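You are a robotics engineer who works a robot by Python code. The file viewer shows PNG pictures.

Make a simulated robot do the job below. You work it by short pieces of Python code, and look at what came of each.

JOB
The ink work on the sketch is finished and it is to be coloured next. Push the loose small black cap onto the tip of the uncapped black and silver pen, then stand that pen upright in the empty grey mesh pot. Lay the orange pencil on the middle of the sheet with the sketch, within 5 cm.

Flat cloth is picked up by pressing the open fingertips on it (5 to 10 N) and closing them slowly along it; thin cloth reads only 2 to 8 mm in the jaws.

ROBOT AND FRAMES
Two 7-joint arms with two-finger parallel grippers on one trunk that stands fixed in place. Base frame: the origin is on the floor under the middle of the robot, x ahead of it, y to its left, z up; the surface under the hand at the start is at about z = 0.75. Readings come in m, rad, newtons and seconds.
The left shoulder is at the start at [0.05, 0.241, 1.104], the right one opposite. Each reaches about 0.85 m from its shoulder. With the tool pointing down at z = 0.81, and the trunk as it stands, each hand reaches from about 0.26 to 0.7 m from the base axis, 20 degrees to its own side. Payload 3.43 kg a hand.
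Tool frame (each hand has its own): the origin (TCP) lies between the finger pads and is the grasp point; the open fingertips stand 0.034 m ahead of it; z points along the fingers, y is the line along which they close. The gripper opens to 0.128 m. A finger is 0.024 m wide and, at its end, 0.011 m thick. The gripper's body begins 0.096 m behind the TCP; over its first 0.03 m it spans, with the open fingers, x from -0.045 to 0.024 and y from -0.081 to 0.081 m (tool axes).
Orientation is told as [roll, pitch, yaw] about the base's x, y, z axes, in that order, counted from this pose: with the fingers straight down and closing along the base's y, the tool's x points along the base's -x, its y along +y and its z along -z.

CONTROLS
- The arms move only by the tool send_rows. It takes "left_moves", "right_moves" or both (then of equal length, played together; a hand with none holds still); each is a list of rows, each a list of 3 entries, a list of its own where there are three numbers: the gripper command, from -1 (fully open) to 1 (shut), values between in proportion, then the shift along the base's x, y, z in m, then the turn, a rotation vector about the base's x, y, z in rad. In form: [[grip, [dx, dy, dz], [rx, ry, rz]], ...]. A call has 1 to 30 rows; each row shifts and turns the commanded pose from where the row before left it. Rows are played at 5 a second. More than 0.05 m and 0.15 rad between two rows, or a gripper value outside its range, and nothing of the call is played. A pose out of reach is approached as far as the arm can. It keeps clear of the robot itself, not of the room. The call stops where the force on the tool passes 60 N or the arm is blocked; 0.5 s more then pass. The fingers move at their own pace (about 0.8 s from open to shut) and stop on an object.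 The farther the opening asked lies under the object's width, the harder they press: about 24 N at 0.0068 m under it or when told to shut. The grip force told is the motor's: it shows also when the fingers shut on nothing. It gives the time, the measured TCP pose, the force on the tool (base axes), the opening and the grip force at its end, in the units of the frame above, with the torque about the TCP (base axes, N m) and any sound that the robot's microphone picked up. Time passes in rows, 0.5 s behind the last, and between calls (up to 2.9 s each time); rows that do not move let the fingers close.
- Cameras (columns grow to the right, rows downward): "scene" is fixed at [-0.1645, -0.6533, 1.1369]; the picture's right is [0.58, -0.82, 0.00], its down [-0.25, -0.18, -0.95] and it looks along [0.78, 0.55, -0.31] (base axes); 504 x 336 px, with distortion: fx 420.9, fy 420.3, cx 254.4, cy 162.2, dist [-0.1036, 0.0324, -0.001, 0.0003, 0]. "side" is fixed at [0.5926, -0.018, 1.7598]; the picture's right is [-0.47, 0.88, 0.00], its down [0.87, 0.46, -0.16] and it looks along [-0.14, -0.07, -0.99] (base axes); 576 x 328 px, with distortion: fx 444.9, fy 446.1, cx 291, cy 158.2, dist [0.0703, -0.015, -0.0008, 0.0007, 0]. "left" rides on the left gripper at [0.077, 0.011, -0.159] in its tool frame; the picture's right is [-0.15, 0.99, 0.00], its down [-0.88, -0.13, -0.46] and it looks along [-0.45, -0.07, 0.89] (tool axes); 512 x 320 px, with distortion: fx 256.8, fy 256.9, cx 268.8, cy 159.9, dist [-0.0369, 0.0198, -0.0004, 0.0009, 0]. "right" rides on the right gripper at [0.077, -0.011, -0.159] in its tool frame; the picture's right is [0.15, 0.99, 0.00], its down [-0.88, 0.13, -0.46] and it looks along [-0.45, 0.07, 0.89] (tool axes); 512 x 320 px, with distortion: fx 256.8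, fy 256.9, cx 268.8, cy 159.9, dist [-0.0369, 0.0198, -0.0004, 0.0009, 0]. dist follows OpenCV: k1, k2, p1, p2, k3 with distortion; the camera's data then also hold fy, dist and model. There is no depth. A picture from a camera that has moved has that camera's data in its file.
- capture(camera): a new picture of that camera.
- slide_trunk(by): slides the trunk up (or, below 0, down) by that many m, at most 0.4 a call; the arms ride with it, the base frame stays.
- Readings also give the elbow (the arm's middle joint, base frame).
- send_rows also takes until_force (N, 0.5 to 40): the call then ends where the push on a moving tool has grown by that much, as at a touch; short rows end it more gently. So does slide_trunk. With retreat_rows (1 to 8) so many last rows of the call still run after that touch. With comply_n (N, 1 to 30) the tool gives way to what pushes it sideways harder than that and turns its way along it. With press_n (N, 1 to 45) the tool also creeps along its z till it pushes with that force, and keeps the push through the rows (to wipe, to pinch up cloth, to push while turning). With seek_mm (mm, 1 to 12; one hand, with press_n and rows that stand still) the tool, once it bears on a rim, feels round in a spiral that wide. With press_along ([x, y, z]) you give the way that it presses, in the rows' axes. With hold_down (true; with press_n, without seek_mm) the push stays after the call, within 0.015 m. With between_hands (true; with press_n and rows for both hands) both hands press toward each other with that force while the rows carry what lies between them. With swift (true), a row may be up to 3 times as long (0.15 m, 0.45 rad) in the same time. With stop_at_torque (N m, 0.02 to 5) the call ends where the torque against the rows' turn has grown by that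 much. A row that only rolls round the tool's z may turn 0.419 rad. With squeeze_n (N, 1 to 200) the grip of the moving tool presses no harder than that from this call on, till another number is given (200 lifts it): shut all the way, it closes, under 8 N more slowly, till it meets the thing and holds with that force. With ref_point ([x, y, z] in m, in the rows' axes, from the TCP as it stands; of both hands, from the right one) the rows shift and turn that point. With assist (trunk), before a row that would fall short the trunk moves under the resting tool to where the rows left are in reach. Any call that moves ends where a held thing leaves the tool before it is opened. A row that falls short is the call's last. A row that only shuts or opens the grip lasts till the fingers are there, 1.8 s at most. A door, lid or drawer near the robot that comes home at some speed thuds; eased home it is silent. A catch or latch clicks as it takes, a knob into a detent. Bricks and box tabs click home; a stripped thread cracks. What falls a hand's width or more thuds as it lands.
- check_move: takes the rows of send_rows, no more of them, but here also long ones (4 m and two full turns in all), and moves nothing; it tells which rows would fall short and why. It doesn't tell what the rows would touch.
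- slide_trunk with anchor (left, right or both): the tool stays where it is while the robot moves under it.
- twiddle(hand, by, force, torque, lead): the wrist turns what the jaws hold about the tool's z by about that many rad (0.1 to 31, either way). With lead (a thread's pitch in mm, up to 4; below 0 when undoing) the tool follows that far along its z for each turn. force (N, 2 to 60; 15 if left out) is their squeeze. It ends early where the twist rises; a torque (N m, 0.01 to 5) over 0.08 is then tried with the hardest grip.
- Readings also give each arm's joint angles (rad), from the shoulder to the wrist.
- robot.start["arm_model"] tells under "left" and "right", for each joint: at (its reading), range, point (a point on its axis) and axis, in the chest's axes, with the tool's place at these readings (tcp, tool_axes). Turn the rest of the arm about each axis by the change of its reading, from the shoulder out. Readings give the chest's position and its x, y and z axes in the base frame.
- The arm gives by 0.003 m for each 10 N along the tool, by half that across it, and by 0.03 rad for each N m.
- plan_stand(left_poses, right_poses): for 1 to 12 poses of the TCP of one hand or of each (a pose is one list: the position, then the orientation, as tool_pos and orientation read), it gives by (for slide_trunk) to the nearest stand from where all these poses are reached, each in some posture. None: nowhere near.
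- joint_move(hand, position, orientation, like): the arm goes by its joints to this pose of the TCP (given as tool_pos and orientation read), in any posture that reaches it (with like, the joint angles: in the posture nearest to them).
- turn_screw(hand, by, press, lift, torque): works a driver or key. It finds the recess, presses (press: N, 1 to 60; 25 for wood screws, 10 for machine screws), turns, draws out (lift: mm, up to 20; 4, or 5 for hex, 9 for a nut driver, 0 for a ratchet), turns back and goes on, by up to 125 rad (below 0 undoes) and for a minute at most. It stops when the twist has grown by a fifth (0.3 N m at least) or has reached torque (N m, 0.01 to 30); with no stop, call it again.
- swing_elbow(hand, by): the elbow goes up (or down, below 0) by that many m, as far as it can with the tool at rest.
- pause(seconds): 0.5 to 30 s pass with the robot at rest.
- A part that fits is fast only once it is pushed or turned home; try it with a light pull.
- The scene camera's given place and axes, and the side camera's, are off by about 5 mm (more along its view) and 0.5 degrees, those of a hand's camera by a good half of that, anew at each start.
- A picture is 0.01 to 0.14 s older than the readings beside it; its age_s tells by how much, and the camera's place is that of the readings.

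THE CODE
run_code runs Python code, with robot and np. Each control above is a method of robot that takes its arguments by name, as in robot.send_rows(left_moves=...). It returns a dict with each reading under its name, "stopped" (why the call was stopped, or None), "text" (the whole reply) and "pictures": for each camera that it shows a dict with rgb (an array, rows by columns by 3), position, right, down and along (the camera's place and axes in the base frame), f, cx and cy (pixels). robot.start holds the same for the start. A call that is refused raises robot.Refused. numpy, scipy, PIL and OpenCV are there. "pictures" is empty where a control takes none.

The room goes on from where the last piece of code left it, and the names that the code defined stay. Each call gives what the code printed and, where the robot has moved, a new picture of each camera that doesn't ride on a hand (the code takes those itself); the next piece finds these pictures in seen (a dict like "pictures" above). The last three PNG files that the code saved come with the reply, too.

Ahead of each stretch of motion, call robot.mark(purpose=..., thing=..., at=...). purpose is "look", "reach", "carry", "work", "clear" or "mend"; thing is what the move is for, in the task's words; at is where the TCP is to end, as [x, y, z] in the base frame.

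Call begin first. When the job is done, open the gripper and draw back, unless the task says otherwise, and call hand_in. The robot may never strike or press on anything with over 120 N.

Request:
begin()

```text
The code runs in /workdir/runs/start0.
t: 0.0
left_tool_pos: [0.5006, 0.0895, 0.9931]
left_orientation: [0.0, 0.001, 0.002]
left_force: [0.3, -0.7, -0.3]
left_ft_torque: [0.03, -0.01, 0.02]
left_gripper_width: 0.128
left_grasp_force: 0.0
left_joint angles: [1.607, 0.333, -1.216, 1.403, 1.543, -1.937, 1.072]
left_elbow: [0.3495, 0.3241, 1.1248]
right_tool_pos: [0.4688, -0.4234, 1.036]
right_orientation: [0.0, -0.001, 0.001]
right_force: [0.6, -0.7, -0.4]
right_ft_torque: [-0.01, -0.01, 0.02]
right_gripper_width: 0.1279
right_grasp_force: 0.1
right_joint angles: [1.679, -0.262, 1.169, 1.429, 1.522, 2.009, 1.943]
right_elbow: [0.3518, -0.1794, 1.143]
trunk travel left (down, up): [-0.275, 0.126]
chest position: [-0.0001, -0.0002, 1.1037]
chest axes: [[1.0, 0.0, 0.0], [0.0, 1.0, 0.0], [0.0, 0.0, 1.0]]
at 0 s; pictures: scene, side
```

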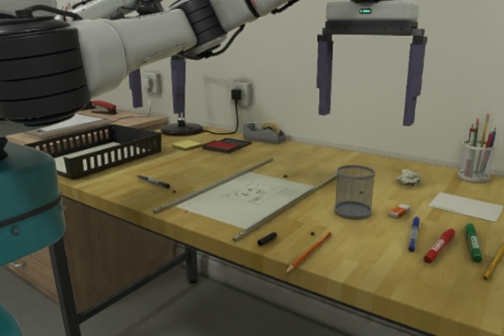

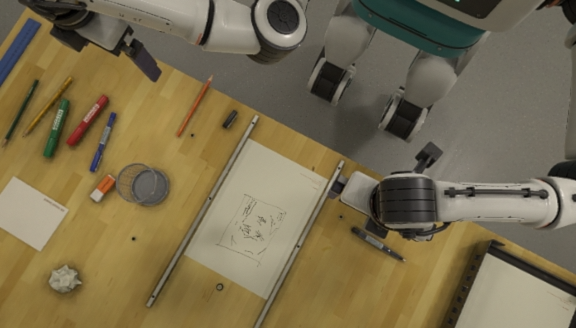

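```python
import cv2, json
from PIL import Image
print(robot.start.keys())
print({k:(v if k!='rgb' else v.shape) for k,v in robot.start['pictures']['scene'].items()})
print(robot.start['arm_model'])
P={}
for c in ['scene','side','left','right']:
    r=robot.capture(camera=c)
    P[c]=r['pictures'][c]
    print(c,{k:v for k,v in P[c].items() if k!='rgb'})
def save(img,name,s=3):
    Image.fromarray(cv2.resize(img,None,fx=s,fy=s,interpolation=cv2.INTER_CUBIC)).save(name)
save(P['side']['rgb'],'side.png')
save(P['left']['rgb'],'left.png')
save(P['right']['rgb'],'right.png')
```

```text
dict_keys(['stopped', 'text', 't', 'left_tool_pos', 'left_orientation', 'left_force', 'left_ft_torque', 'left_gripper_width', 'left_grasp_force', 'left_joint angles', 'left_elbow', 'right_tool_pos', 'right_orientation', 'right_force', 'right_ft_torque', 'right_gripper_width', 'right_grasp_force', 'right_joint angles', 'right_elbow', 'trunk travel left (down, up)', 'chest position', 'chest axes', 'pictures', 'arm_model'])
{'position': array([-0.1645, -0.6533,  1.1369]), 'right': array([ 0.5768, -0.8169,  0.    ]), 'down': array([-0.2499, -0.1764, -0.9521]), 'along': array([ 0.7777,  0.5491, -0.3059]), 'f': 420.9, 'cx': 254.4, 'cy': 162.2, 'fy': 420.3, 'dist': array([-0.1036,  0.0324, -0.001 ,  0.0003,  0.    ]), 'model': 'radial', 'age_s': 0.064, 'rgb': (336, 504, 3)}
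{'left': {'at': [1.60762, 0.33336, -1.21632, 1.40255, 1.54357, -1.93766, 1.07198], 'range': [[-1.15192, 2.96706], [-0.40143, 2.56563], [-2.56563, 2.56563], [0.03491, 2.51327], [-2.86234, 2.86234], [-2.00713, 2.00713], [-3.00197, 3.00197]], 'point': [[0.05, 0.1767, 0.0], [0.05, 0.2411, 0.0], [0.1378, 0.2716, 0.0032], [0.3486, 0.3249, 0.0179], [0.4092, 0.2557, 0.0519], [0.5006, 0.0886, 0.1251], [0.5006, 0.0886, 0.0701]], 'axis': [[0.0, -1.0, 0.0], [-0.0368, 0.0, 0.9993], [-0.9443, -0.3272, -0.0348], [0.148, -0.328, -0.933], [-0.4479, 0.8189, -0.3589], [-0.8774, -0.4798, 0.0003], [0.0002, 0.0002, 1.0]], 'slides': [False, False, False, False, False, False, False], 'tcp': [0.5006, 0.0886, -0.1109], 'tool_axes': [[-1.0, -0.0016, 0.0002], [-0.0016, 1.0, -0.0002], [-0.0002, -0.0002, -1.0]]}, 'right': {'at': [1.67883, -0.26215, 1.16937, 1.42925, 1.5214, 2.00922, 1.94203], 'range': [[-1.15192, 2.96706], [-0.40143, 2.56563], [-2.56563, 2.56563], [0.03491, 2.51327], [-2.86234, 2.86234], [-2.00713, 2.00713], [-3.00197, 3.00197]], 'point': [[0.05, -0.1768, 0.0], [0.05, -0.2412, 0.0], [0.1393, -0.2171, 0.0097], [0.3516, -0.1786, 0.0406], [0.4016, -0.252, 0.0822], [0.4686, -0.4241, 0.1689], [0.4686, -0.4241, 0.1139]], 'axis': [[0.0, -1.0, 0.0], [0.1079, 0.0, -0.9942], [0.9602, 0.2591, 0.1042], [0.1999, -0.3773, -0.9042], [0.3285, -0.8437, 0.4247], [0.9319, 0.3628, 0.0], [0.0001, -0.0002, -1.0]], 'slides': [False, False, False, False, False, False, False], 'tcp': [0.4686, -0.4241, -0.0671], 'tool_axes': [[-1.0, -0.0002, -0.0001], [-0.0002, 1.0, -0.0002], [0.0001, -0.0002, -1.0]]}}
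scene {'position': array([-0.1645, -0.6533,  1.1369]), 'right': array([ 0.5768, -0.8169,  0.    ]), 'down': array([-0.2499, -0.1764, -0.9521]), 'along': array([ 0.7777,  0.5491, -0.3059]), 'f': 420.9, 'cx': 254.4, 'cy': 162.2, 'fy': 420.3, 'dist': array([-0.1036,  0.0324, -0.001 ,  0.0003,  0.    ]), 'model': 'radial', 'age_s': 0.064}
side {'position': array([ 0.5926, -0.018 ,  1.7598]), 'right': array([-0.4706,  0.8824,  0.    ]), 'down': array([ 0.8712,  0.4646, -0.1587]), 'along': array([-0.14  , -0.0747, -0.9873]), 'f': 444.9, 'cx': 291.0, 'cy': 158.2, 'fy': 446.1, 'dist': array([ 0.0703, -0.015 , -0.0008,  0.0007,  0.    ]), 'model': 'radial', 'age_s': 0.066}
left {'position': array([0.4237, 0.0974, 1.1525]), 'right': array([ 1.444e-01,  9.896e-01, -5.000e-04]), 'down': array([ 0.8814, -0.1284,  0.4546]), 'along': array([ 0.4498, -0.066 , -0.8907]), 'f': 256.8, 'cx': 268.8, 'cy': 159.9, 'fy': 256.9, 'dist': array([-0.0369,  0.0198, -0.0004,  0.0009,  0.    ]), 'model': 'radial', 'age_s': 0.024}
right {'position': array([ 0.3917, -0.4352,  1.196 ]), 'right': array([-0.1462,  0.9893, -0.0013]), 'down': array([0.8806, 0.1307, 0.4555]), 'along': array([ 0.4507,  0.0655, -0.8903]), 'f': 256.8, 'cx': 268.8, 'cy': 159.9, 'fy': 256.9, 'dist': array([-0.0369,  0.0198, -0.0004,  0.0009,  0.    ]), 'model': 'radial', 'age_s': 0.027}
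at 0 s; pictures: side.png, left.png, right.png
```

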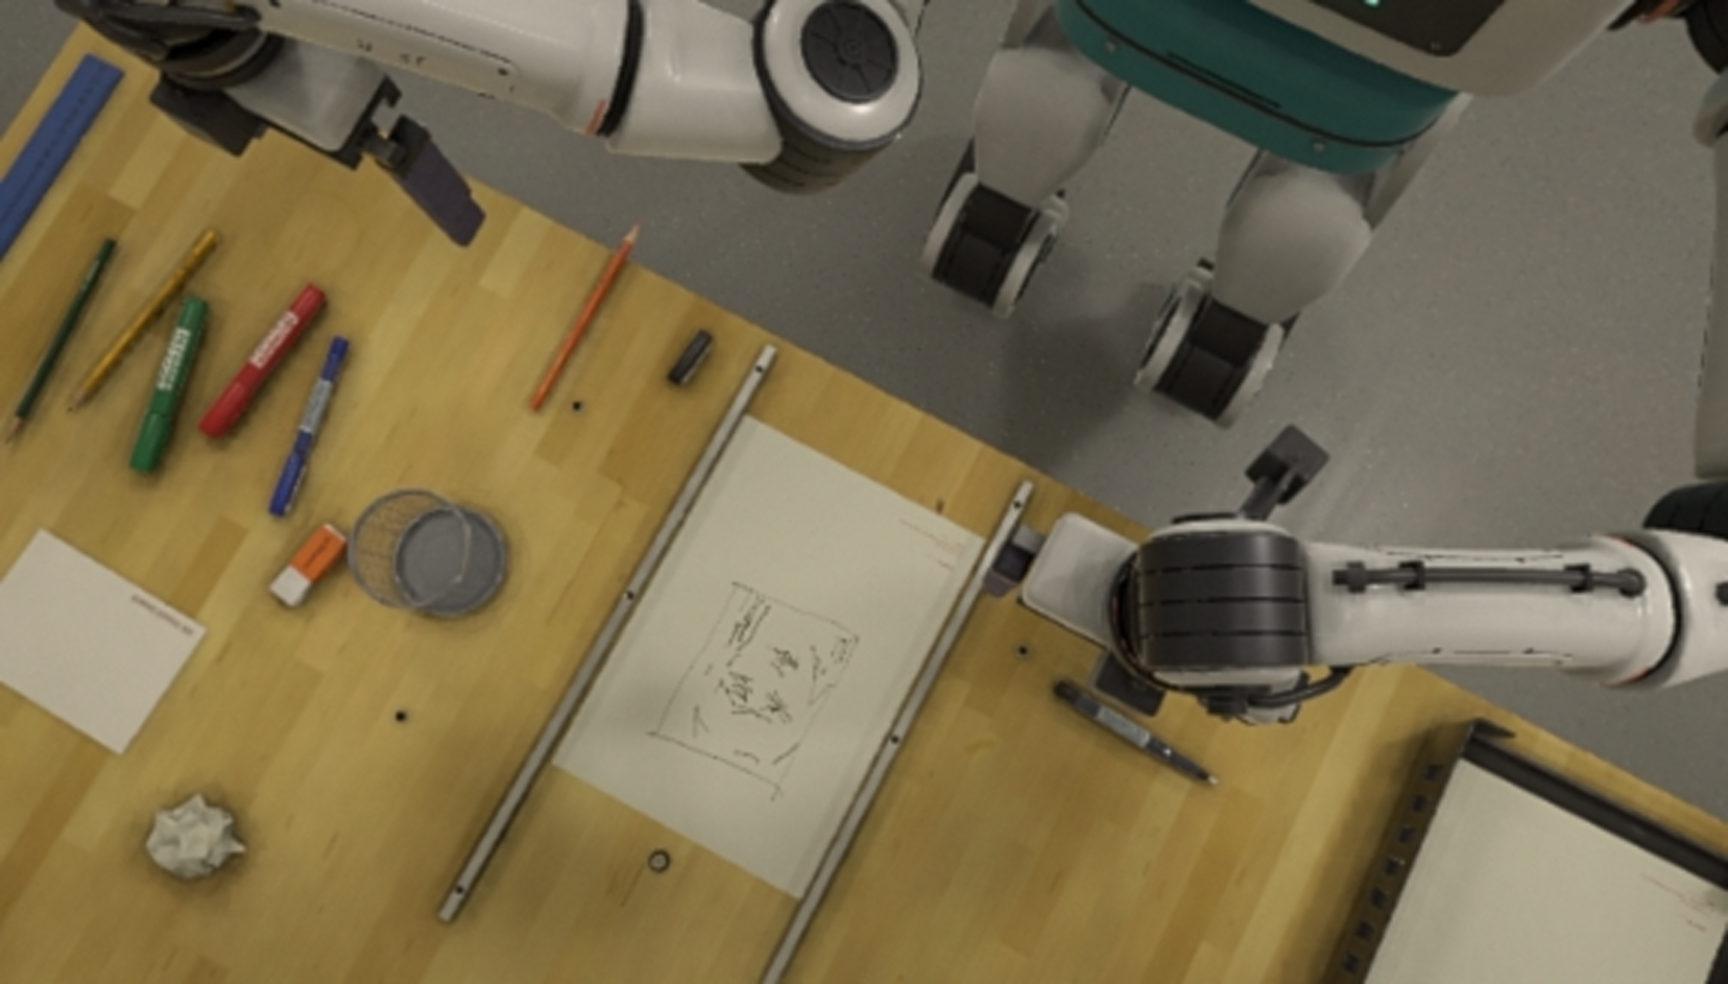

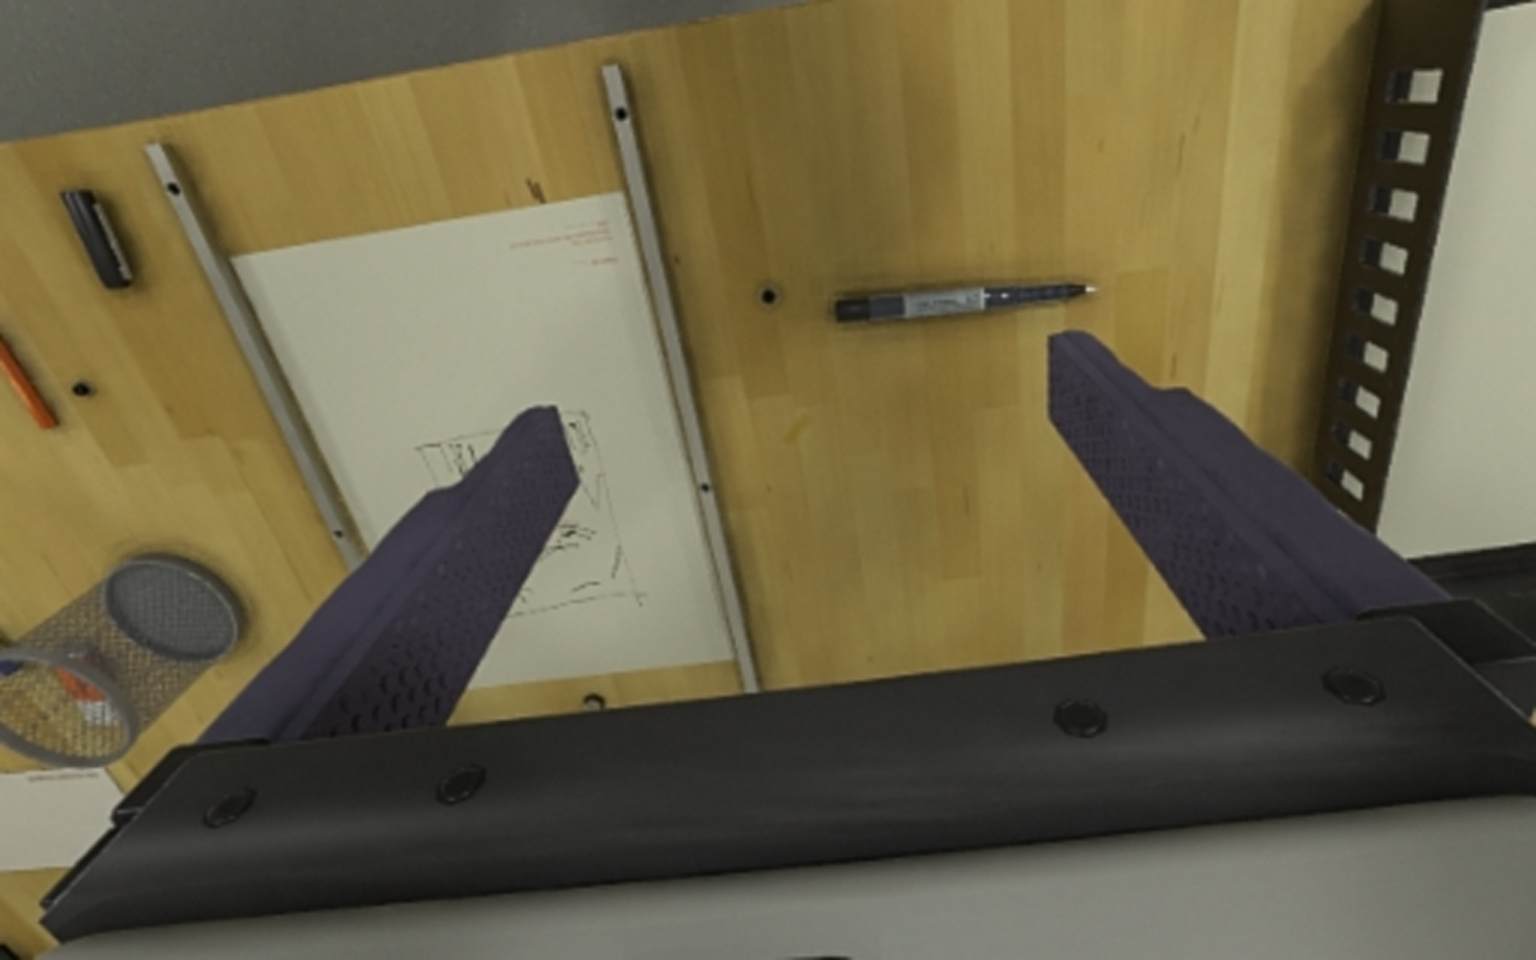

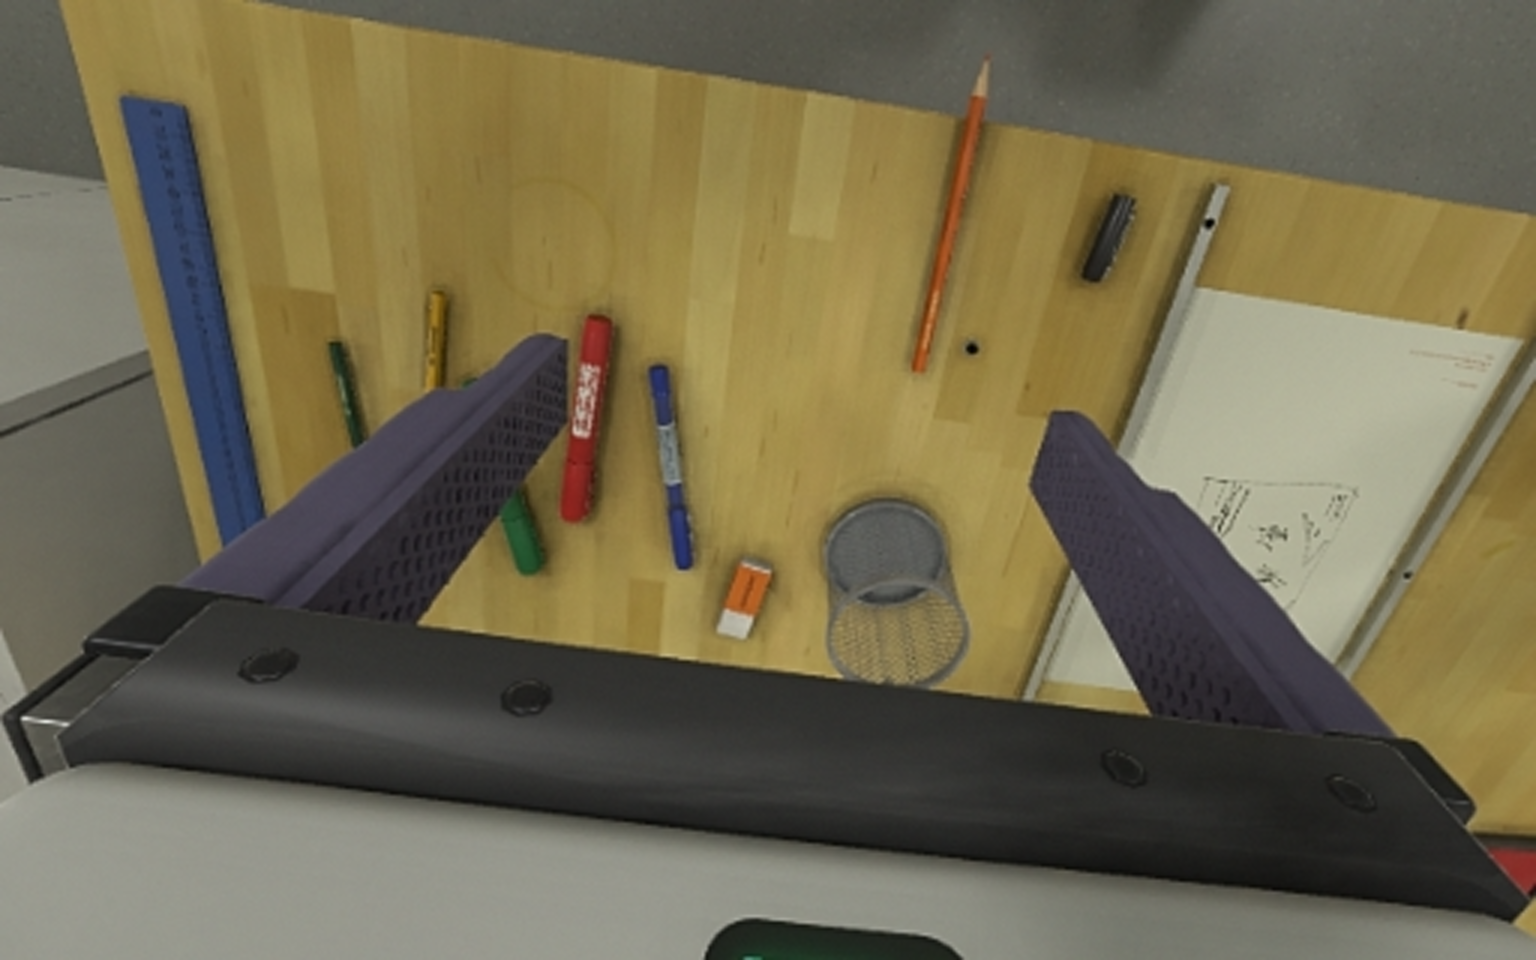

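```python
def K(p): return np.array([[p['f'],0,p['cx']],[0,p['fy'],p['cy']],[0,0,1.]])
def Rc(p):
    M=np.array([p['right'],p['down'],p['along']],float)
    u,s,vt=np.linalg.svd(M); return u@vt
def ray(p,u,v):
    n=cv2.undistortPointsIter(np.array([[[u,v]]],float),K(p),np.array(p['dist'],float),None,None,(3,50,1e-10))[0,0]
    d=Rc(p).T@np.array([n[0],n[1],1.]); return d/np.linalg.norm(d)
def onz(p,u,v,z):
    d=ray(p,u,v); o=np.array(p['position']); return o+d*(z-o[2])/d[2]
def proj(p,X):
    X=np.atleast_2d(np.array(X,float)); c=(X-p['position'])@Rc(p).T
    uv,_=cv2.projectPoints(c,np.zeros(3),np.zeros(3),K(p),np.array(p['dist'],float)); return uv[:,0].squeeze()
def tri(obs):
    A=np.zeros((3,3));b=np.zeros(3)
    for p,u,v in obs:
        d=ray(p,u,v);M=np.eye(3)-np.outer(d,d);A+=M;b+=M@p['position']
    X=np.linalg.solve(A,b); return X,[np.round(proj(p,X)-[u,v],1) for p,u,v in obs]
def crop(p,u0,v0,u1,v1,s=10,gam=0.7,grid=10):
    im=p['rgb'][v0:v1,u0:u1]
    im=(255*(im/255.)**gam).astype(np.uint8)
    im=cv2.resize(im,None,fx=s,fy=s,interpolation=cv2.INTER_CUBIC).copy()
    if grid:
        for u in range((u0//grid+1)*grid,u1,grid):
            x=int((u-u0+.5)*s); cv2.line(im,(x,0),(x,10),(255,0,0),1); cv2.putText(im,str(u),(x-12,22),0,0.4,(255,0,0),1)
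        for v in range((v0//grid+1)*grid,v1,grid):
            y=int((v-v0+.5)*s); cv2.line(im,(0,y),(10,y),(255,0,0),1); cv2.putText(im,str(v),(12,y+4),0,0.4,(255,0,0),1)
    return im
def sv(name,*ims):
    h=max(i.shape[0] for i in ims)
    Image.fromarray(np.hstack([np.pad(i,((0,h-i.shape[0]),(0,4),(0,0))) for i in ims])).save(name)
def avg(c,n=6):
    ps=[robot.capture(camera=c)['pictures'][c] for i in range(n)]
    p=dict(ps[-1]); p['rgb']=np.mean([q['rgb'] for q in ps],0).round().astype(np.uint8); return p
P={c:avg(c) for c in ['scene','side','left','right']}
sv('a.png',crop(P['left'],10,52,56,106),crop(P['right'],350,52,392,106),crop(P['scene'],248,218,290,258),crop(P['side'],212,100,250,138))
sv('b.png',crop(P['left'],268,80,378,120,s=14))
save(P['scene']['rgb'],'c.png')
```

```text
at 0 s; pictures: a.png, b.png, c.png
```

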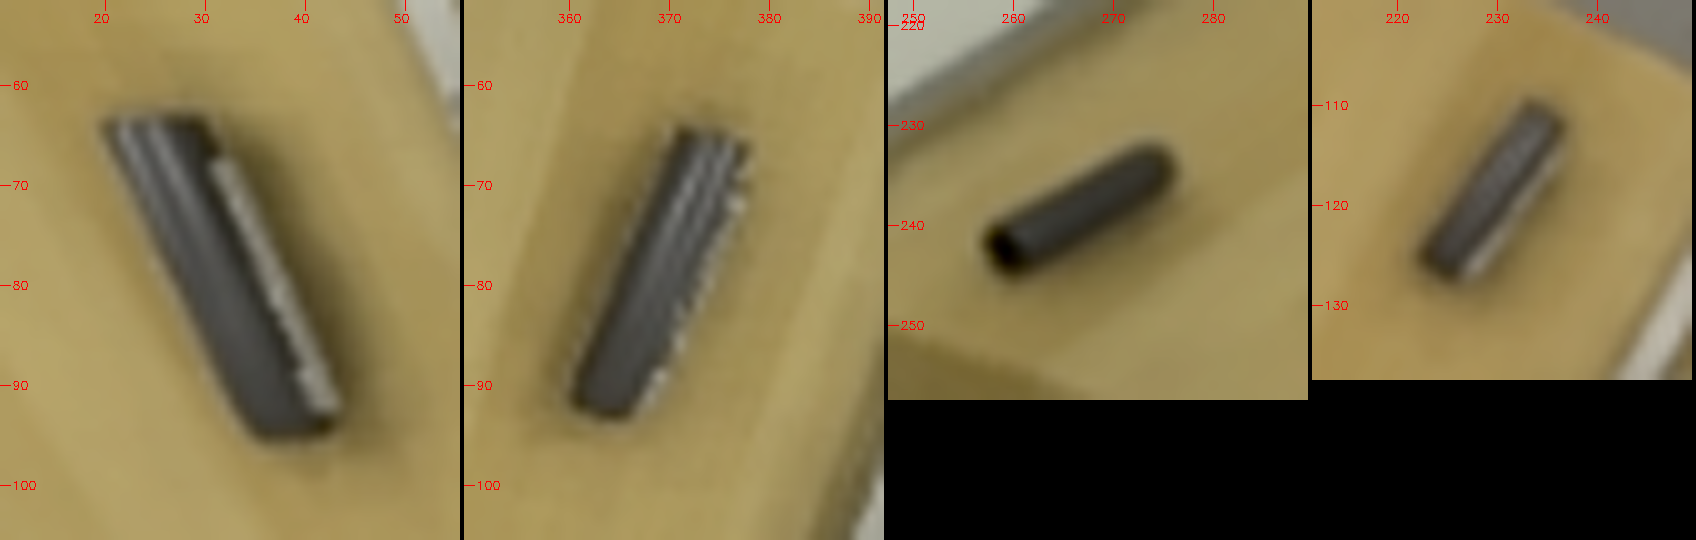

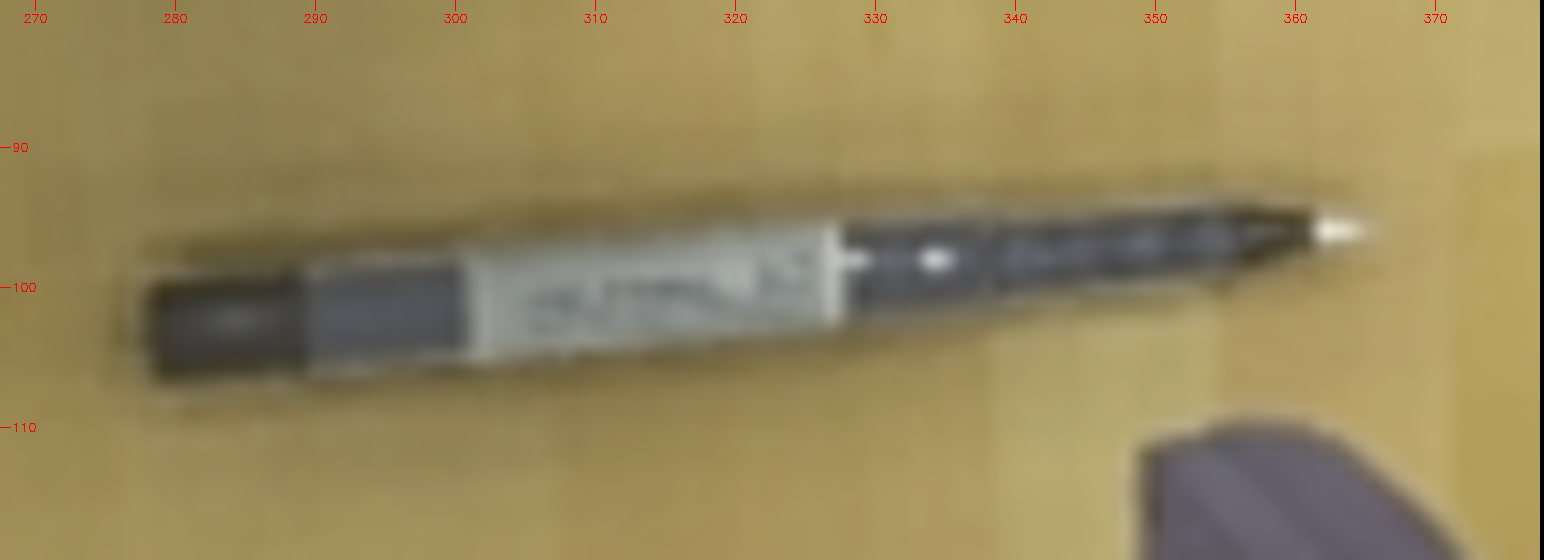

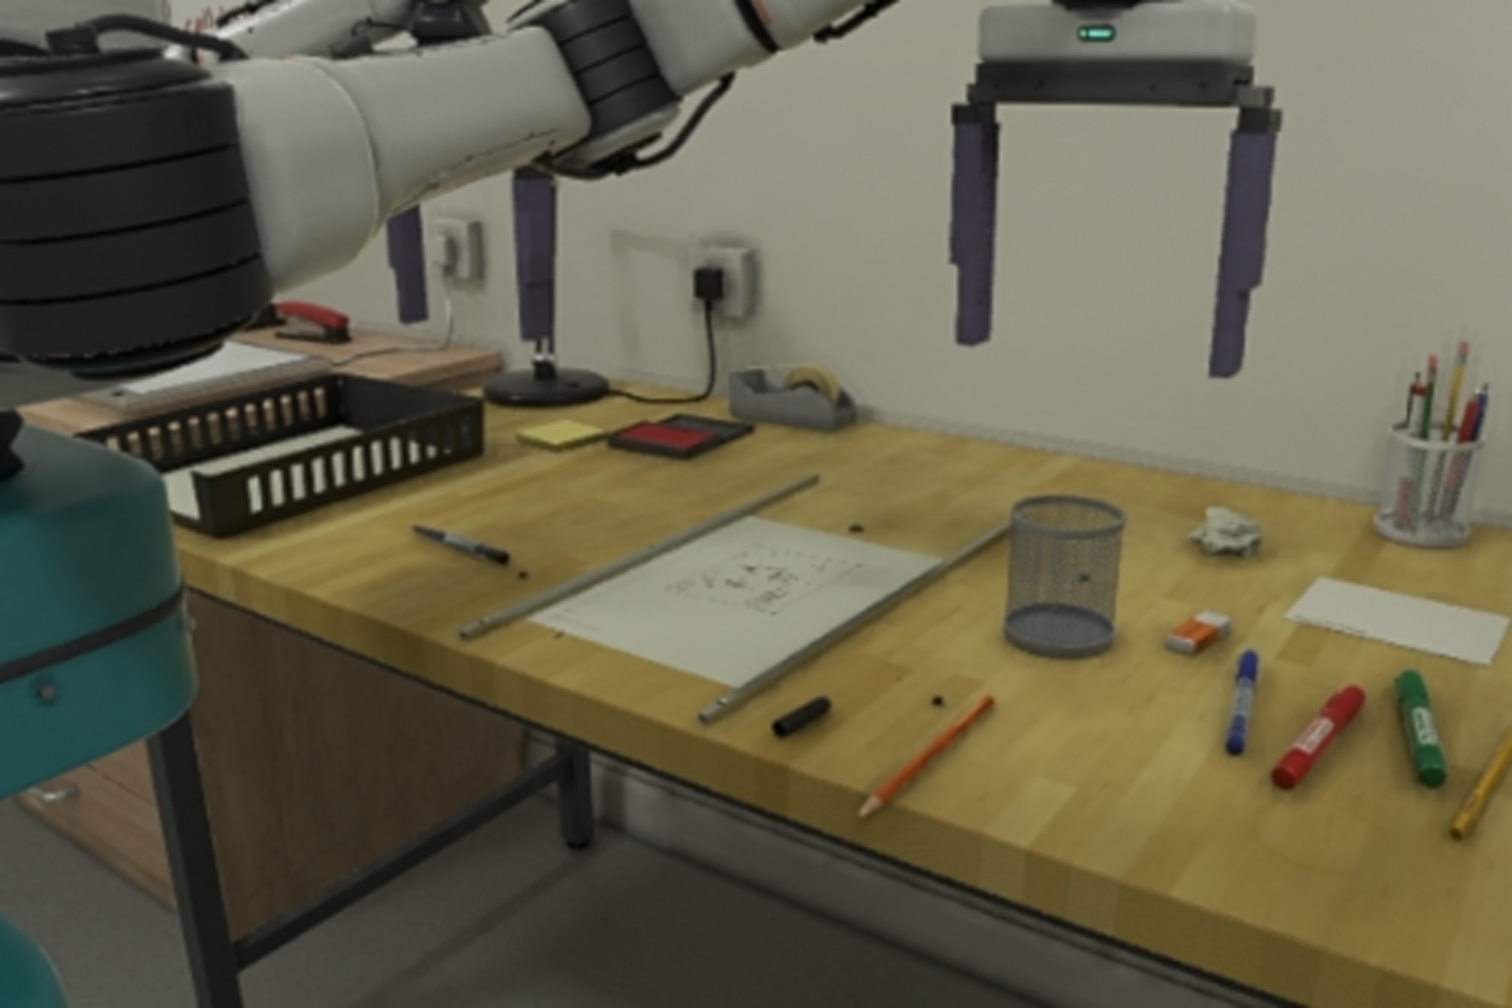

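```python
def U(a,b,s=3): return ((a+.5)/s-.5,(b+.5)/s-.5)
F={'holeA':dict(left=U(82,388),right=U(971,348),side=U(577,406),scene=U(937,701)),
'holeB':dict(left=U(768,296),side=U(1022,650),scene=U(522,575)),
'scrR':dict(left=U(174,188),right=U(1209,223),side=U(760,369),scene=U(717,706)),
'scrL':dict(left=U(621,113),side=U(1017,504),scene=U(478,627)),
'scrL2':dict(left=U(706,487),side=U(895,739),right=U(1407,575)),
'scrR2':dict(left=U(339,534),side=U(630,595)),
'penciltip':dict(right=U(989,56),side=U(637,225),scene=U(860,817)),
'pencilend':dict(right=U(919,372),side=U(534,408),scene=U(991,700),left=U(50,426)),
'pentip':dict(left=(365.5,95.8),side=U(1219,783),scene=U(413,527)),
'penend':dict(left=(278,103.2),side=U(1057,686),scene=U(507,559)),
'capmouth':dict(left=(24.7,63.3),right=(374,65),side=(234.8,111),scene=(259,242.5)),
'capend':dict(left=(38,94.5),right=(363.3,92.7),side=(224.2,126.5),scene=(274.5,234.3)),
'sh1':dict(left=U(231,257),right=U(1198,288),side=U(748,415)),
'sh2':dict(left=U(622,191),right=U(1523,338),side=U(982,537),scene=U(526,620)),
'sh3':dict(left=U(735,659),side=U(797,897),scene=U(752,516)),
'sh4':dict(side=U(553,765),scene=U(940,558),right=U(1042,680)),
'potbot':dict(left=U(173,608),right=U(886,552),side=U(451,561),scene=U(1059,630)),
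'pottop':dict(right=U(898,635),side=U(410,549),scene=U(1067,514)),
}
X={}
for k,o in F.items():
    X[k],e=tri([(P[c],*uv) for c,uv in o.items()]); print(k,X[k].round(4),dict(zip(o,[x.tolist() for x in e])))
```

```text
holeA [ 0.5098 -0.3201  0.7542] {'left': [2.3, -0.1], 'right': [0.3, -2.2], 'side': [0.1, 0.1], 'scene': [1.7, -1.6]}
holeB [0.5133 0.0655 0.751 ] {'left': [1.3, -2.2], 'side': [0.1, -0.2], 'scene': [1.7, -0.5]}
scrR [ 0.419  -0.2098  0.7579] {'left': [3.6, -0.8], 'right': [-0.0, -3.1], 'side': [0.1, 0.2], 'scene': [2.5, -2.4]}
scrL [0.417  0.0121 0.7527] {'left': [1.8, -2.9], 'side': [0.2, -0.3], 'scene': [2.3, -0.5]}
scrL2 [0.6176 0.0107 0.7644] {'left': [0.1, 1.2], 'side': [-0.8, 0.6], 'right': [1.0, -1.7]}
scrR2 [ 0.6153 -0.2115  0.7645] {'left': [0.4, 0.2], 'side': [-0.1, -0.3]}
penciltip [ 0.3618 -0.3487  0.7516] {'right': [-1.1, -1.1], 'side': [1.2, 0.6], 'scene': [1.0, -0.8]}
pencilend [ 0.5277 -0.3486  0.7563] {'right': [-0.0, -2.5], 'side': [-0.5, 0.3], 'scene': [0.9, -1.9], 'left': [2.5, -0.2]}
pentip [0.5339 0.2341 0.752 ] {'left': [0.6, -1.8], 'side': [-1.0, 0.7], 'scene': [-0.0, -0.3]}
penend [0.5258 0.0989 0.7536] {'left': [1.3, -1.8], 'side': [-0.6, -0.0], 'scene': [0.8, -0.4]}
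capmouth [ 0.414  -0.2601  0.7578] {'left': [3.0, -0.1], 'right': [0.3, -2.3], 'side': [0.3, -0.0], 'scene': [2.1, -1.6]}
capend [ 0.4587 -0.2646  0.7585] {'left': [3.2, -0.4], 'right': [0.0, -2.7], 'side': [-0.4, 0.2], 'scene': [1.5, -2.1]}
sh1 [ 0.4558 -0.2014  0.7606] {'left': [0.7, 1.0], 'right': [1.0, -1.4], 'side': [-0.6, 0.1]}
sh2 [0.4539 0.0021 0.7514] {'left': [1.1, -0.5], 'right': [-1.3, -3.1], 'side': [0.5, 0.9], 'scene': [1.4, -1.9]}
sh3 [0.7482 0.0021 0.75  ] {'left': [0.4, -1.6], 'side': [0.2, 0.2], 'scene': [0.9, -0.8]}
sh4 [ 0.7515 -0.1999  0.7507] {'side': [0.4, 0.8], 'scene': [2.8, -0.6], 'right': [2.3, -2.0]}
potbot [ 0.6554 -0.3434  0.7576] {'left': [2.3, -0.2], 'right': [0.1, -1.6], 'side': [-0.1, -0.5], 'scene': [1.2, -1.6]}
pottop [ 0.6573 -0.3422  0.8447] {'right': [1.1, -1.1], 'side': [0.2, 0.4], 'scene': [1.4, -0.5]}
at 0 s; pictures: none, as the robot has not moved
```

```python
from scipy.spatial.transform import Rotation as Rot, Slerp
from scipy.optimize import least_squares
def blob(p,u,v,r=4):
    g=p['rgb'].astype(float).mean(2)
    for it in range(3):
        u0,v0=int(round(u)),int(round(v))
        w=g[v0-r:v0+r+1,u0-r:u0+r+1]
        th=w.min()+0.5*(np.median(w)-w.min())
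        m=np.clip(th-w,0,None)
        yy,xx=np.mgrid[v0-r:v0+r+1,u0-r:u0+r+1]
        u,v=(m*xx).sum()/m.sum(),(m*yy).sum()/m.sum()
    return u,v
for k in ['holeA','holeB','scrR','scrL','scrL2','scrR2']:
    for c in F[k]:
        n=blob(P[c],*F[k][c],r=3 if c!='scene' else 2); print(k,c,np.round(F[k][c],1),np.round(n,1))
sv('a.png',crop(P['left'],140,120,205,185,s=10),crop(P['left'],335,95,400,160,s=10))
sv('b.png',crop(P['right'],140,100,205,165,s=10),crop(P['right'],335,125,400,190,s=10))
sv('c.png',crop(P['scene'],305,20,435,135,s=7),crop(P['scene'],325,155,385,225,s=10))
```

```text
holeA left [ 27. 129.] [ 26.8 129.4]
holeA right [323.3 115.7] [323.5 115.9]
holeA side [192. 135.] [191.7 134.8]
holeA scene [312.  233.3] [312.1 233.4]
holeB left [255.7  98.3] [255.7  98.4]
holeB side [340.3 216.3] [340.5 216.5]
holeB scene [173.7 191.3] [173.7 191.3]
scrR left [57.7 62.3] [57.5 62.5]
scrR right [402.7  74. ] [402.6  74.1]
scrR side [253.  122.7] [253.9 124.8]
scrR scene [238.7 235. ] [239.2 238.4]
scrL left [206.7  37.3] [206.6  37.6]
scrL side [338.7 167.7] [340.7 167.6]
scrL scene [159.  208.7] [161.4 209.6]
scrL2 left [235. 162.] [234.6 162.1]
scrL2 side [298. 246.] [297.8 246. ]
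scrL2 right [468.7 191.3] [468.5 191.4]
scrR2 left [112.7 177.7] [112.7 177.2]
scrR2 side [209.7 198. ] [209.8 198.1]
at 0 s; pictures: a.png, b.png, c.png
```

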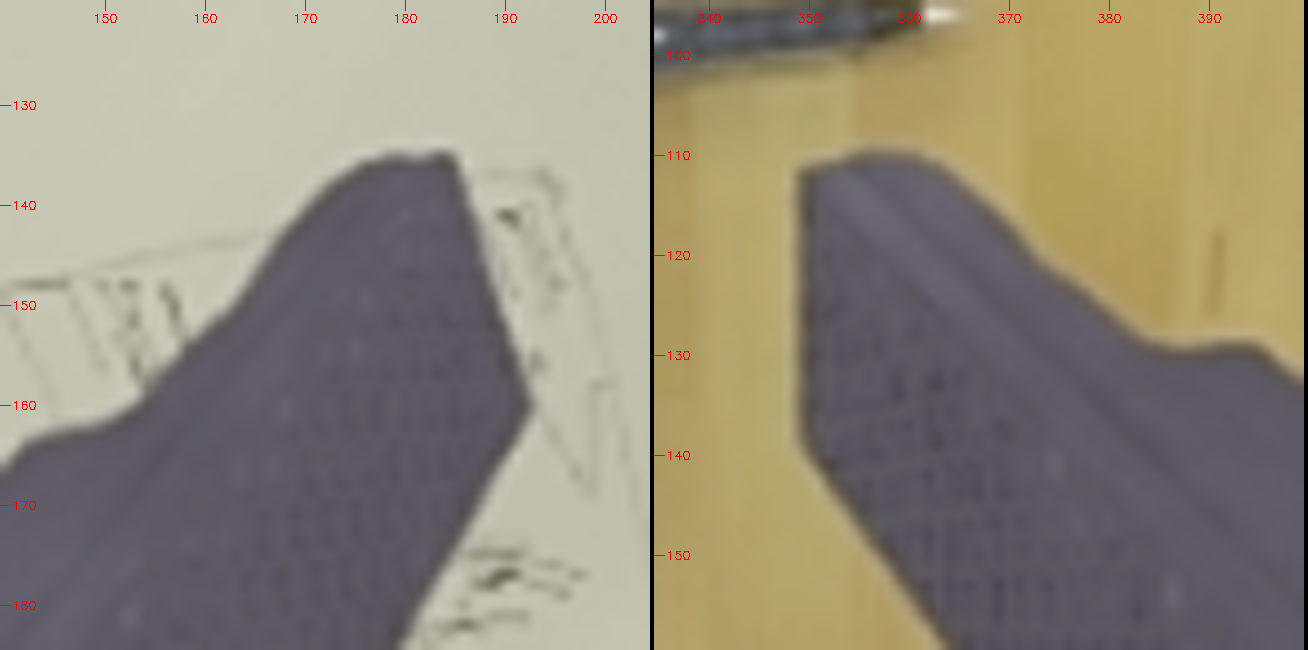

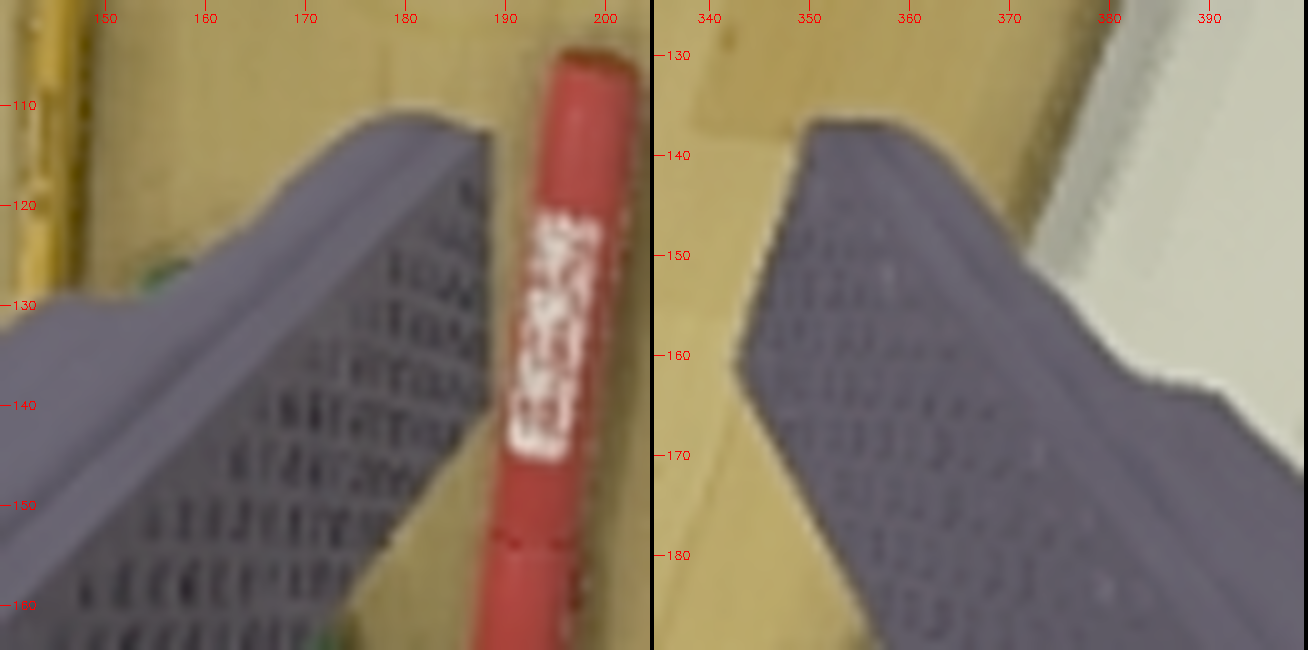

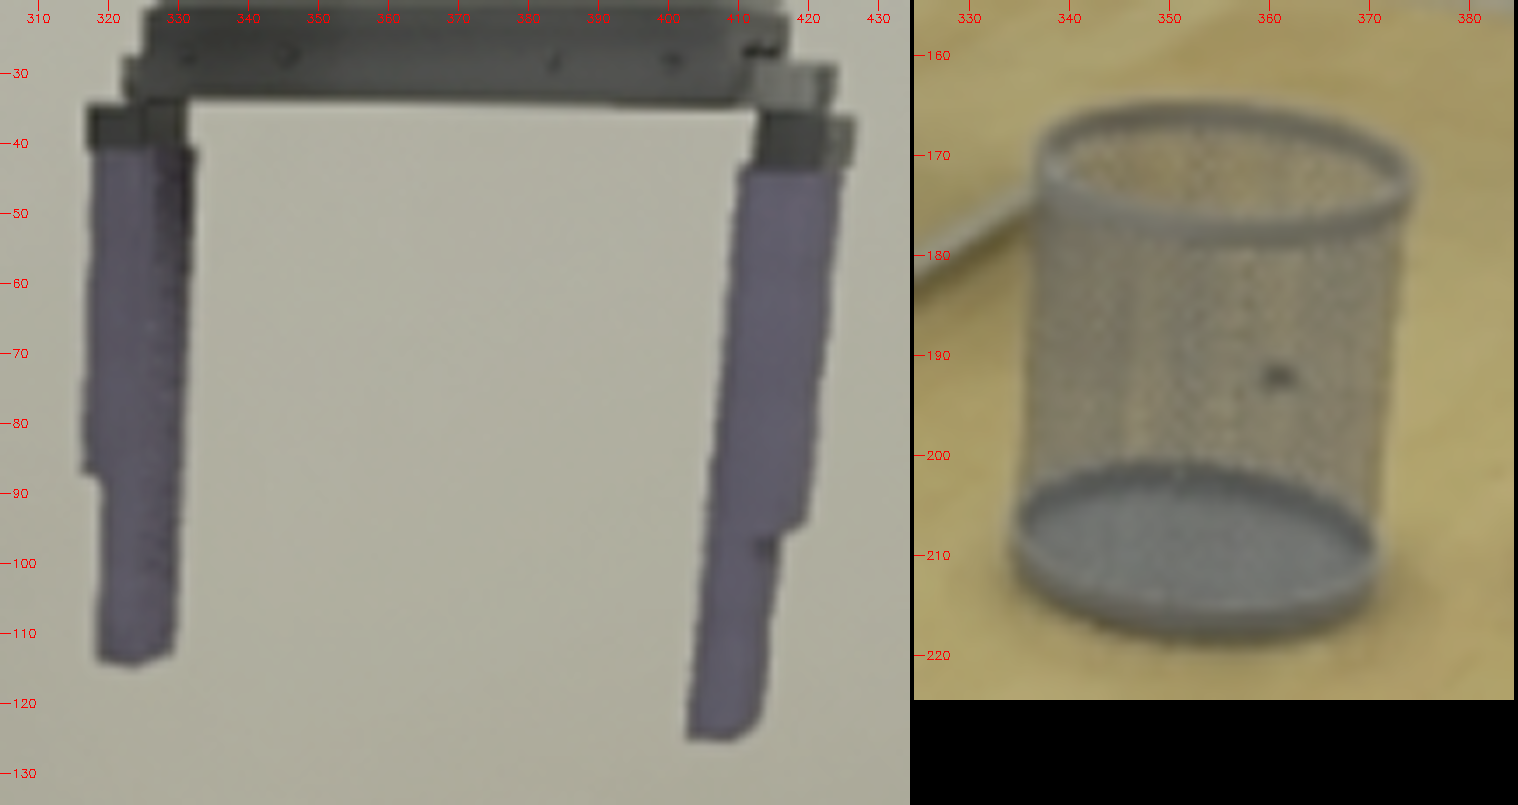

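```python
R0=np.diag([-1.,1,-1])
def RofO(o): return Rot.from_euler('xyz',o).as_matrix()@R0
def OofR(R): return Rot.from_matrix(R@R0).as_euler('xyz')
def pose(r,h): return np.array(r[h+'_tool_pos']),RofO(r[h+'_orientation'])
S=robot.capture(camera='side')
print(S['left_tool_pos'],S['left_orientation'],S.keys())
CAMS=['scene','side','left','right']
COR={c:np.zeros(6) for c in CAMS}
def cor(p,c,x=None):
    x=COR[c] if x is None else x
    R=Rc(p); q=dict(p); q['position']=np.array(p['position'])+R.T@x[:3]
    R2=Rot.from_rotvec(x[3:]).as_matrix()@R
    q['right'],q['down'],q['along']=R2; return q
for k in ['holeA','holeB']:
    for c in F[k]: F[k][c]=blob(P[c],*F[k][c],r=3 if c!='scene' else 2)
F['holeC']=dict(side=blob(P['side'],*U(400,716)),scene=(360.8,192.1))
OBS=[] # (name,cam,pic,uv,sigma)
for k,o in F.items():
    if k in('potbot','pottop'): continue
    for c,uv in o.items(): OBS.append((k,c,P[c],np.array(uv),0.35 if k.startswith(('hole','scr')) else 0.8))
TOOL=[] # (cam,pic,toolpose,(sx,y),uv)
pl,pr=pose(S,'left'),pose(S,'right')
for sx,y,uv in [(1,-.064,(185.2,134.8)),(-1,-.064,(192.8,160.3)),(1,.064,(348.8,111.3)),(-1,.064,(349,139))]: TOOL.append(('left',P['left'],pl,sx,y,np.array(uv)))
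for sx,y,uv in [(1,-.064,(188.8,112.8)),(-1,-.064,(188.8,140.3)),(1,.064,(350.2,136.5)),(-1,.064,(342.5,161.3))]: TOOL.append(('right',P['right'],pr,sx,y,np.array(uv)))
TOOL.append(('scene',P['scene'],pr,1,-.064,np.array((402.6,125.3))))
for c,p,(t,R),sx,y,uv in TOOL: print(c,proj(p,t+R@[sx*.0115,y,.034])-uv)
def BA(verbose=True):
    names=sorted({o[0] for o in OBS})
    X0=[tri([(cor(o[2],o[1]),*o[3]) for o in OBS if o[0]==n])[0] for n in names]
    x0=np.concatenate([np.concatenate([COR[c] for c in CAMS]),[.0115,.75],np.ravel(X0)])
    def f(x):
        C={c:x[6*i:6*i+6] for i,c in enumerate(CAMS)}; w,zt=x[24:26]; Xs=dict(zip(names,x[26:].reshape(-1,3)))
        r=[]; cache={}
        def cp(p,c):
            if id(p) not in cache: cache[id(p)]=cor(p,c,C[c])
            return cache[id(p)]
        for c in CAMS:
            k=1 if c in('scene','side') else .6
            r+=list(C[c]/(k*np.array([.004,.004,.006,.006,.006,.006])))
        for n,c,p,uv,s in OBS: r+=list((proj(cp(p,c),Xs[n])-uv)/s)
        for c,p,(t,R),sx,y,uv in TOOL: r+=list((proj(cp(p,c),t+R@[sx*w,y,.034])-uv)/.5)
        for n in names:
            if n.startswith(('sh','mark')): r.append((Xs[n][2]-zt-.0002)/.0003)
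        r.append((w-.0115)/.001)
        return np.array(r)
    s=least_squares(f,x0,x_scale=1e-3,loss='soft_l1')
    cov=np.linalg.inv(s.jac.T@s.jac)
    for i,c in enumerate(CAMS): COR[c]=s.x[6*i:6*i+6].copy()
    Xs=dict(zip(names,s.x[26:].reshape(-1,3)))
    if verbose:
        print('cost',s.cost,len(s.fun),'w,zt',s.x[24:26],np.sqrt(np.diag(cov))[24:26])
        for c in CAMS: print(c,COR[c].round(4))
        for n in names: print(n,Xs[n].round(4),[(o[1],(proj(cor(o[2],o[1]),Xs[n])-o[3]).round(1).tolist()) for o in OBS if o[0]==n])
    return Xs,s.x[25]
X,zt=BA()
for k in('potbot','pottop'): print(k,tri([(cor(P[c],c),*uv) for c,uv in F[k].items()]))
```

```text
Traceback (most recent call last):
  File "code5", line 7, in <module>
    print(S['left_tool_pos'],S['left_orientation'],S.keys())
          ~^^^^^^^^^^^^^^^^^
KeyError: 'left_tool_pos'
at 0 s; pictures: none, as the robot has not moved
```

```python
print(S.keys(),S['text'])
S=robot.start
CAMS=['scene','side','left','right']
COR={c:np.zeros(6) for c in CAMS}
def cor(p,c,x=None):
    x=COR[c] if x is None else x
    R=Rc(p); q=dict(p); q['position']=np.array(p['position'])+R.T@x[:3]
    R2=Rot.from_rotvec(x[3:]).as_matrix()@R
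    q['right'],q['down'],q['along']=R2; return q
for k in ['holeA','holeB']:
    for c in F[k]: F[k][c]=blob(P[c],*F[k][c],r=3 if c!='scene' else 2)
F['holeC']=dict(side=blob(P['side'],*U(400,716)),scene=(360.8,192.1))
OBS=[] # (name,cam,pic,uv,sigma)
for k,o in F.items():
    if k in('potbot','pottop'): continue
    for c,uv in o.items(): OBS.append((k,c,P[c],np.array(uv),0.35 if k.startswith(('hole','scr')) else 0.8))
TOOL=[] # (cam,pic,toolpose,(sx,y),uv)
pl,pr=pose(S,'left'),pose(S,'right')
for sx,y,uv in [(1,-.064,(185.2,134.8)),(-1,-.064,(192.8,160.3)),(1,.064,(348.8,111.3)),(-1,.064,(349,139))]: TOOL.append(('left',P['left'],pl,sx,y,np.array(uv)))
for sx,y,uv in [(1,-.064,(188.8,112.8)),(-1,-.064,(188.8,140.3)),(1,.064,(350.2,136.5)),(-1,.064,(342.5,161.3))]: TOOL.append(('right',P['right'],pr,sx,y,np.array(uv)))
TOOL.append(('scene',P['scene'],pr,1,-.064,np.array((402.6,125.3))))
for c,p,(t,R),sx,y,uv in TOOL: print(c,proj(p,t+R@[sx*.0115,y,.034])-uv)
def BA(verbose=True):
    names=sorted({o[0] for o in OBS})
    X0=[tri([(cor(o[2],o[1]),*o[3]) for o in OBS if o[0]==n])[0] for n in names]
    x0=np.concatenate([np.concatenate([COR[c] for c in CAMS]),[.0115,.75],np.ravel(X0)])
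    def f(x):
        C={c:x[6*i:6*i+6] for i,c in enumerate(CAMS)}; w,zt=x[24:26]; Xs=dict(zip(names,x[26:].reshape(-1,3)))
        r=[]; cache={}
        def cp(p,c):
            if id(p) not in cache: cache[id(p)]=cor(p,c,C[c])
            return cache[id(p)]
        for c in CAMS:
            k=1 if c in('scene','side') else .6
            r+=list(C[c]/(k*np.array([.004,.004,.006,.006,.006,.006])))
        for n,c,p,uv,s in OBS: r+=list((proj(cp(p,c),Xs[n])-uv)/s)
        for c,p,(t,R),sx,y,uv in TOOL: r+=list((proj(cp(p,c),t+R@[sx*w,y,.034])-uv)/.5)
        for n in names:
            if n.startswith(('sh','mark')): r.append((Xs[n][2]-zt-.0002)/.0003)
        r.append((w-.0115)/.001)
        return np.array(r)
    s=least_squares(f,x0,x_scale=1e-3,loss='soft_l1',max_nfev=40)
    cov=np.linalg.inv(s.jac.T@s.jac)
    for i,c in enumerate(CAMS): COR[c]=s.x[6*i:6*i+6].copy()
    Xs=dict(zip(names,s.x[26:].reshape(-1,3)))
    if verbose:
        print('cost',s.cost,len(s.fun),'w,zt',s.x[24:26],np.sqrt(np.diag(cov))[24:26])
        for c in CAMS: print(c,COR[c].round(4))
        for n in names: print(n,Xs[n].round(4),[(o[1],(proj(cor(o[2],o[1]),Xs[n])-o[3]).round(1).tolist()) for o in OBS if o[0]==n])
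        for c,p,(t,R),sx,y,uv in TOOL: print(c,(proj(cor(p,c),t+R@[sx*s.x[24],y,.034])-uv).round(1),end='; ')
    return Xs,s.x[25]
X,zt=BA()
for k in('potbot','pottop'): print(k,tri([(cor(P[c],c),*uv) for c,uv in F[k].items()]))
```

```text
dict_keys(['stopped', 'text', 'taken', 'pictures']) taken
left [ 7.27285296 -0.88271033]
left [ 7.22566623 -1.23371742]
left [ 4.02854105 -0.04291126]
left [ 3.84718813 -0.45491802]
right [ 1.64675704 -0.89840112]
right [ 1.37278154 -1.27903809]
right [-0.3023659  -2.20980592]
right [-0.33448149 -1.93635878]
scene [ 2.25942064 -1.00810672]
cost 24.292886625838193 157 w,zt [0.01142241 0.75065403] [0.00016131 0.00175103]
scene [ 0.003  -0.0014  0.0037 -0.0019 -0.0023 -0.0043]
side [ 0.0004  0.0019 -0.0009  0.0023  0.0002 -0.0033]
left [ 0.0047 -0.0018  0.0043  0.0047  0.0005 -0.0007]
right [ 0.0005 -0.001   0.0026 -0.0024 -0.0005  0.0053]
capend [ 0.4611 -0.2638  0.7564] [('left', [0.1, 0.2]), ('right', [0.1, -0.2]), ('side', [-0.5, -0.2]), ('scene', [-0.3, 0.0])]
capmouth [ 0.4163 -0.2591  0.7552] [('left', [-0.2, 0.2]), ('right', [0.5, 0.4]), ('side', [0.1, -0.3]), ('scene', [0.1, 0.9])]
holeA [ 0.5124 -0.3194  0.752 ] [('left', [-0.2, 0.3]), ('right', [0.0, -0.1]), ('side', [0.2, 0.2]), ('scene', [-0.0, 0.2])]
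holeB [0.518  0.0677 0.7525] [('left', [0.1, 0.0]), ('side', [-0.0, -0.1]), ('scene', [0.0, 0.0])]
holeC [ 0.775  -0.317   0.7527] [('side', [-0.0, -0.0]), ('scene', [-0.0, 0.0])]
pencilend [ 0.5301 -0.3478  0.7539] [('right', [-0.1, -0.4]), ('side', [-0.5, 0.1]), ('scene', [-0.9, 0.1]), ('left', [-0.0, 0.4])]
penciltip [ 0.363  -0.349   0.7537] [('right', [-0.6, 0.6]), ('side', [0.4, -0.9]), ('scene', [-0.5, -0.0])]
penend [0.53   0.1008 0.7554] [('left', [0.1, 0.2]), ('side', [-0.5, -0.1]), ('scene', [-0.9, 0.1])]
pentip [0.5375 0.235  0.7553] [('left', [0.1, 0.1]), ('side', [-0.9, 0.1]), ('scene', [-1.7, -0.0])]
scrL [0.4225 0.0145 0.7541] [('left', [0.0, -0.3]), ('side', [-0.0, 0.2]), ('scene', [0.9, -0.1])]
scrL2 [0.62   0.014  0.7572] [('left', [-0.1, 0.1]), ('side', [0.2, 0.1]), ('right', [-0.0, -0.2])]
scrR [ 0.4216 -0.2089  0.756 ] [('left', [0.3, -0.2]), ('right', [0.1, -0.1]), ('side', [-0.2, -0.1]), ('scene', [0.7, -0.2])]
scrR2 [ 0.6193 -0.2111  0.757 ] [('left', [0.0, 0.0]), ('side', [-0.0, -0.0])]
sh1 [ 0.4571 -0.2003  0.7509] [('left', [0.7, -0.2]), ('right', [-0.6, -0.3]), ('side', [-0.1, -0.0])]
sh2 [0.4564 0.0042 0.7508] [('left', [-0.9, -0.1]), ('right', [-0.3, 0.5]), ('side', [0.7, 0.4]), ('scene', [-0.9, -0.3])]
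sh3 [0.7522 0.0035 0.7508] [('left', [-0.9, 0.3]), ('side', [0.3, 0.2]), ('scene', [-0.7, -0.2])]
sh4 [ 0.7533 -0.2007  0.7508] [('side', [0.0, -0.3]), ('scene', [1.6, 0.3]), ('right', [1.4, 0.4])]
left [-0.1 -0.1]; left [ 0.4 -0.3]; left [-0.1  0.1]; left [-0.1  0.1]; right [0.2 0.1]; right [-0.2 -0.1]; right [ 0.1 -0.1]; right [-0.1  0.2]; scene [-0.  -0.1]; potbot (array([ 0.65825201, -0.34287947,  0.75497119]), [array([0.6, 0.4]), array([-0.4,  0.3]), array([ 0. , -0.6]), array([-0.4,  0.1])])
pottop (array([ 0.65874901, -0.34263992,  0.84423658]), [array([0.2, 1. ]), array([-0.1, -0.5]), array([-0.1,  0.6])])
at 0 s; pictures: none, as the robot has not moved
```

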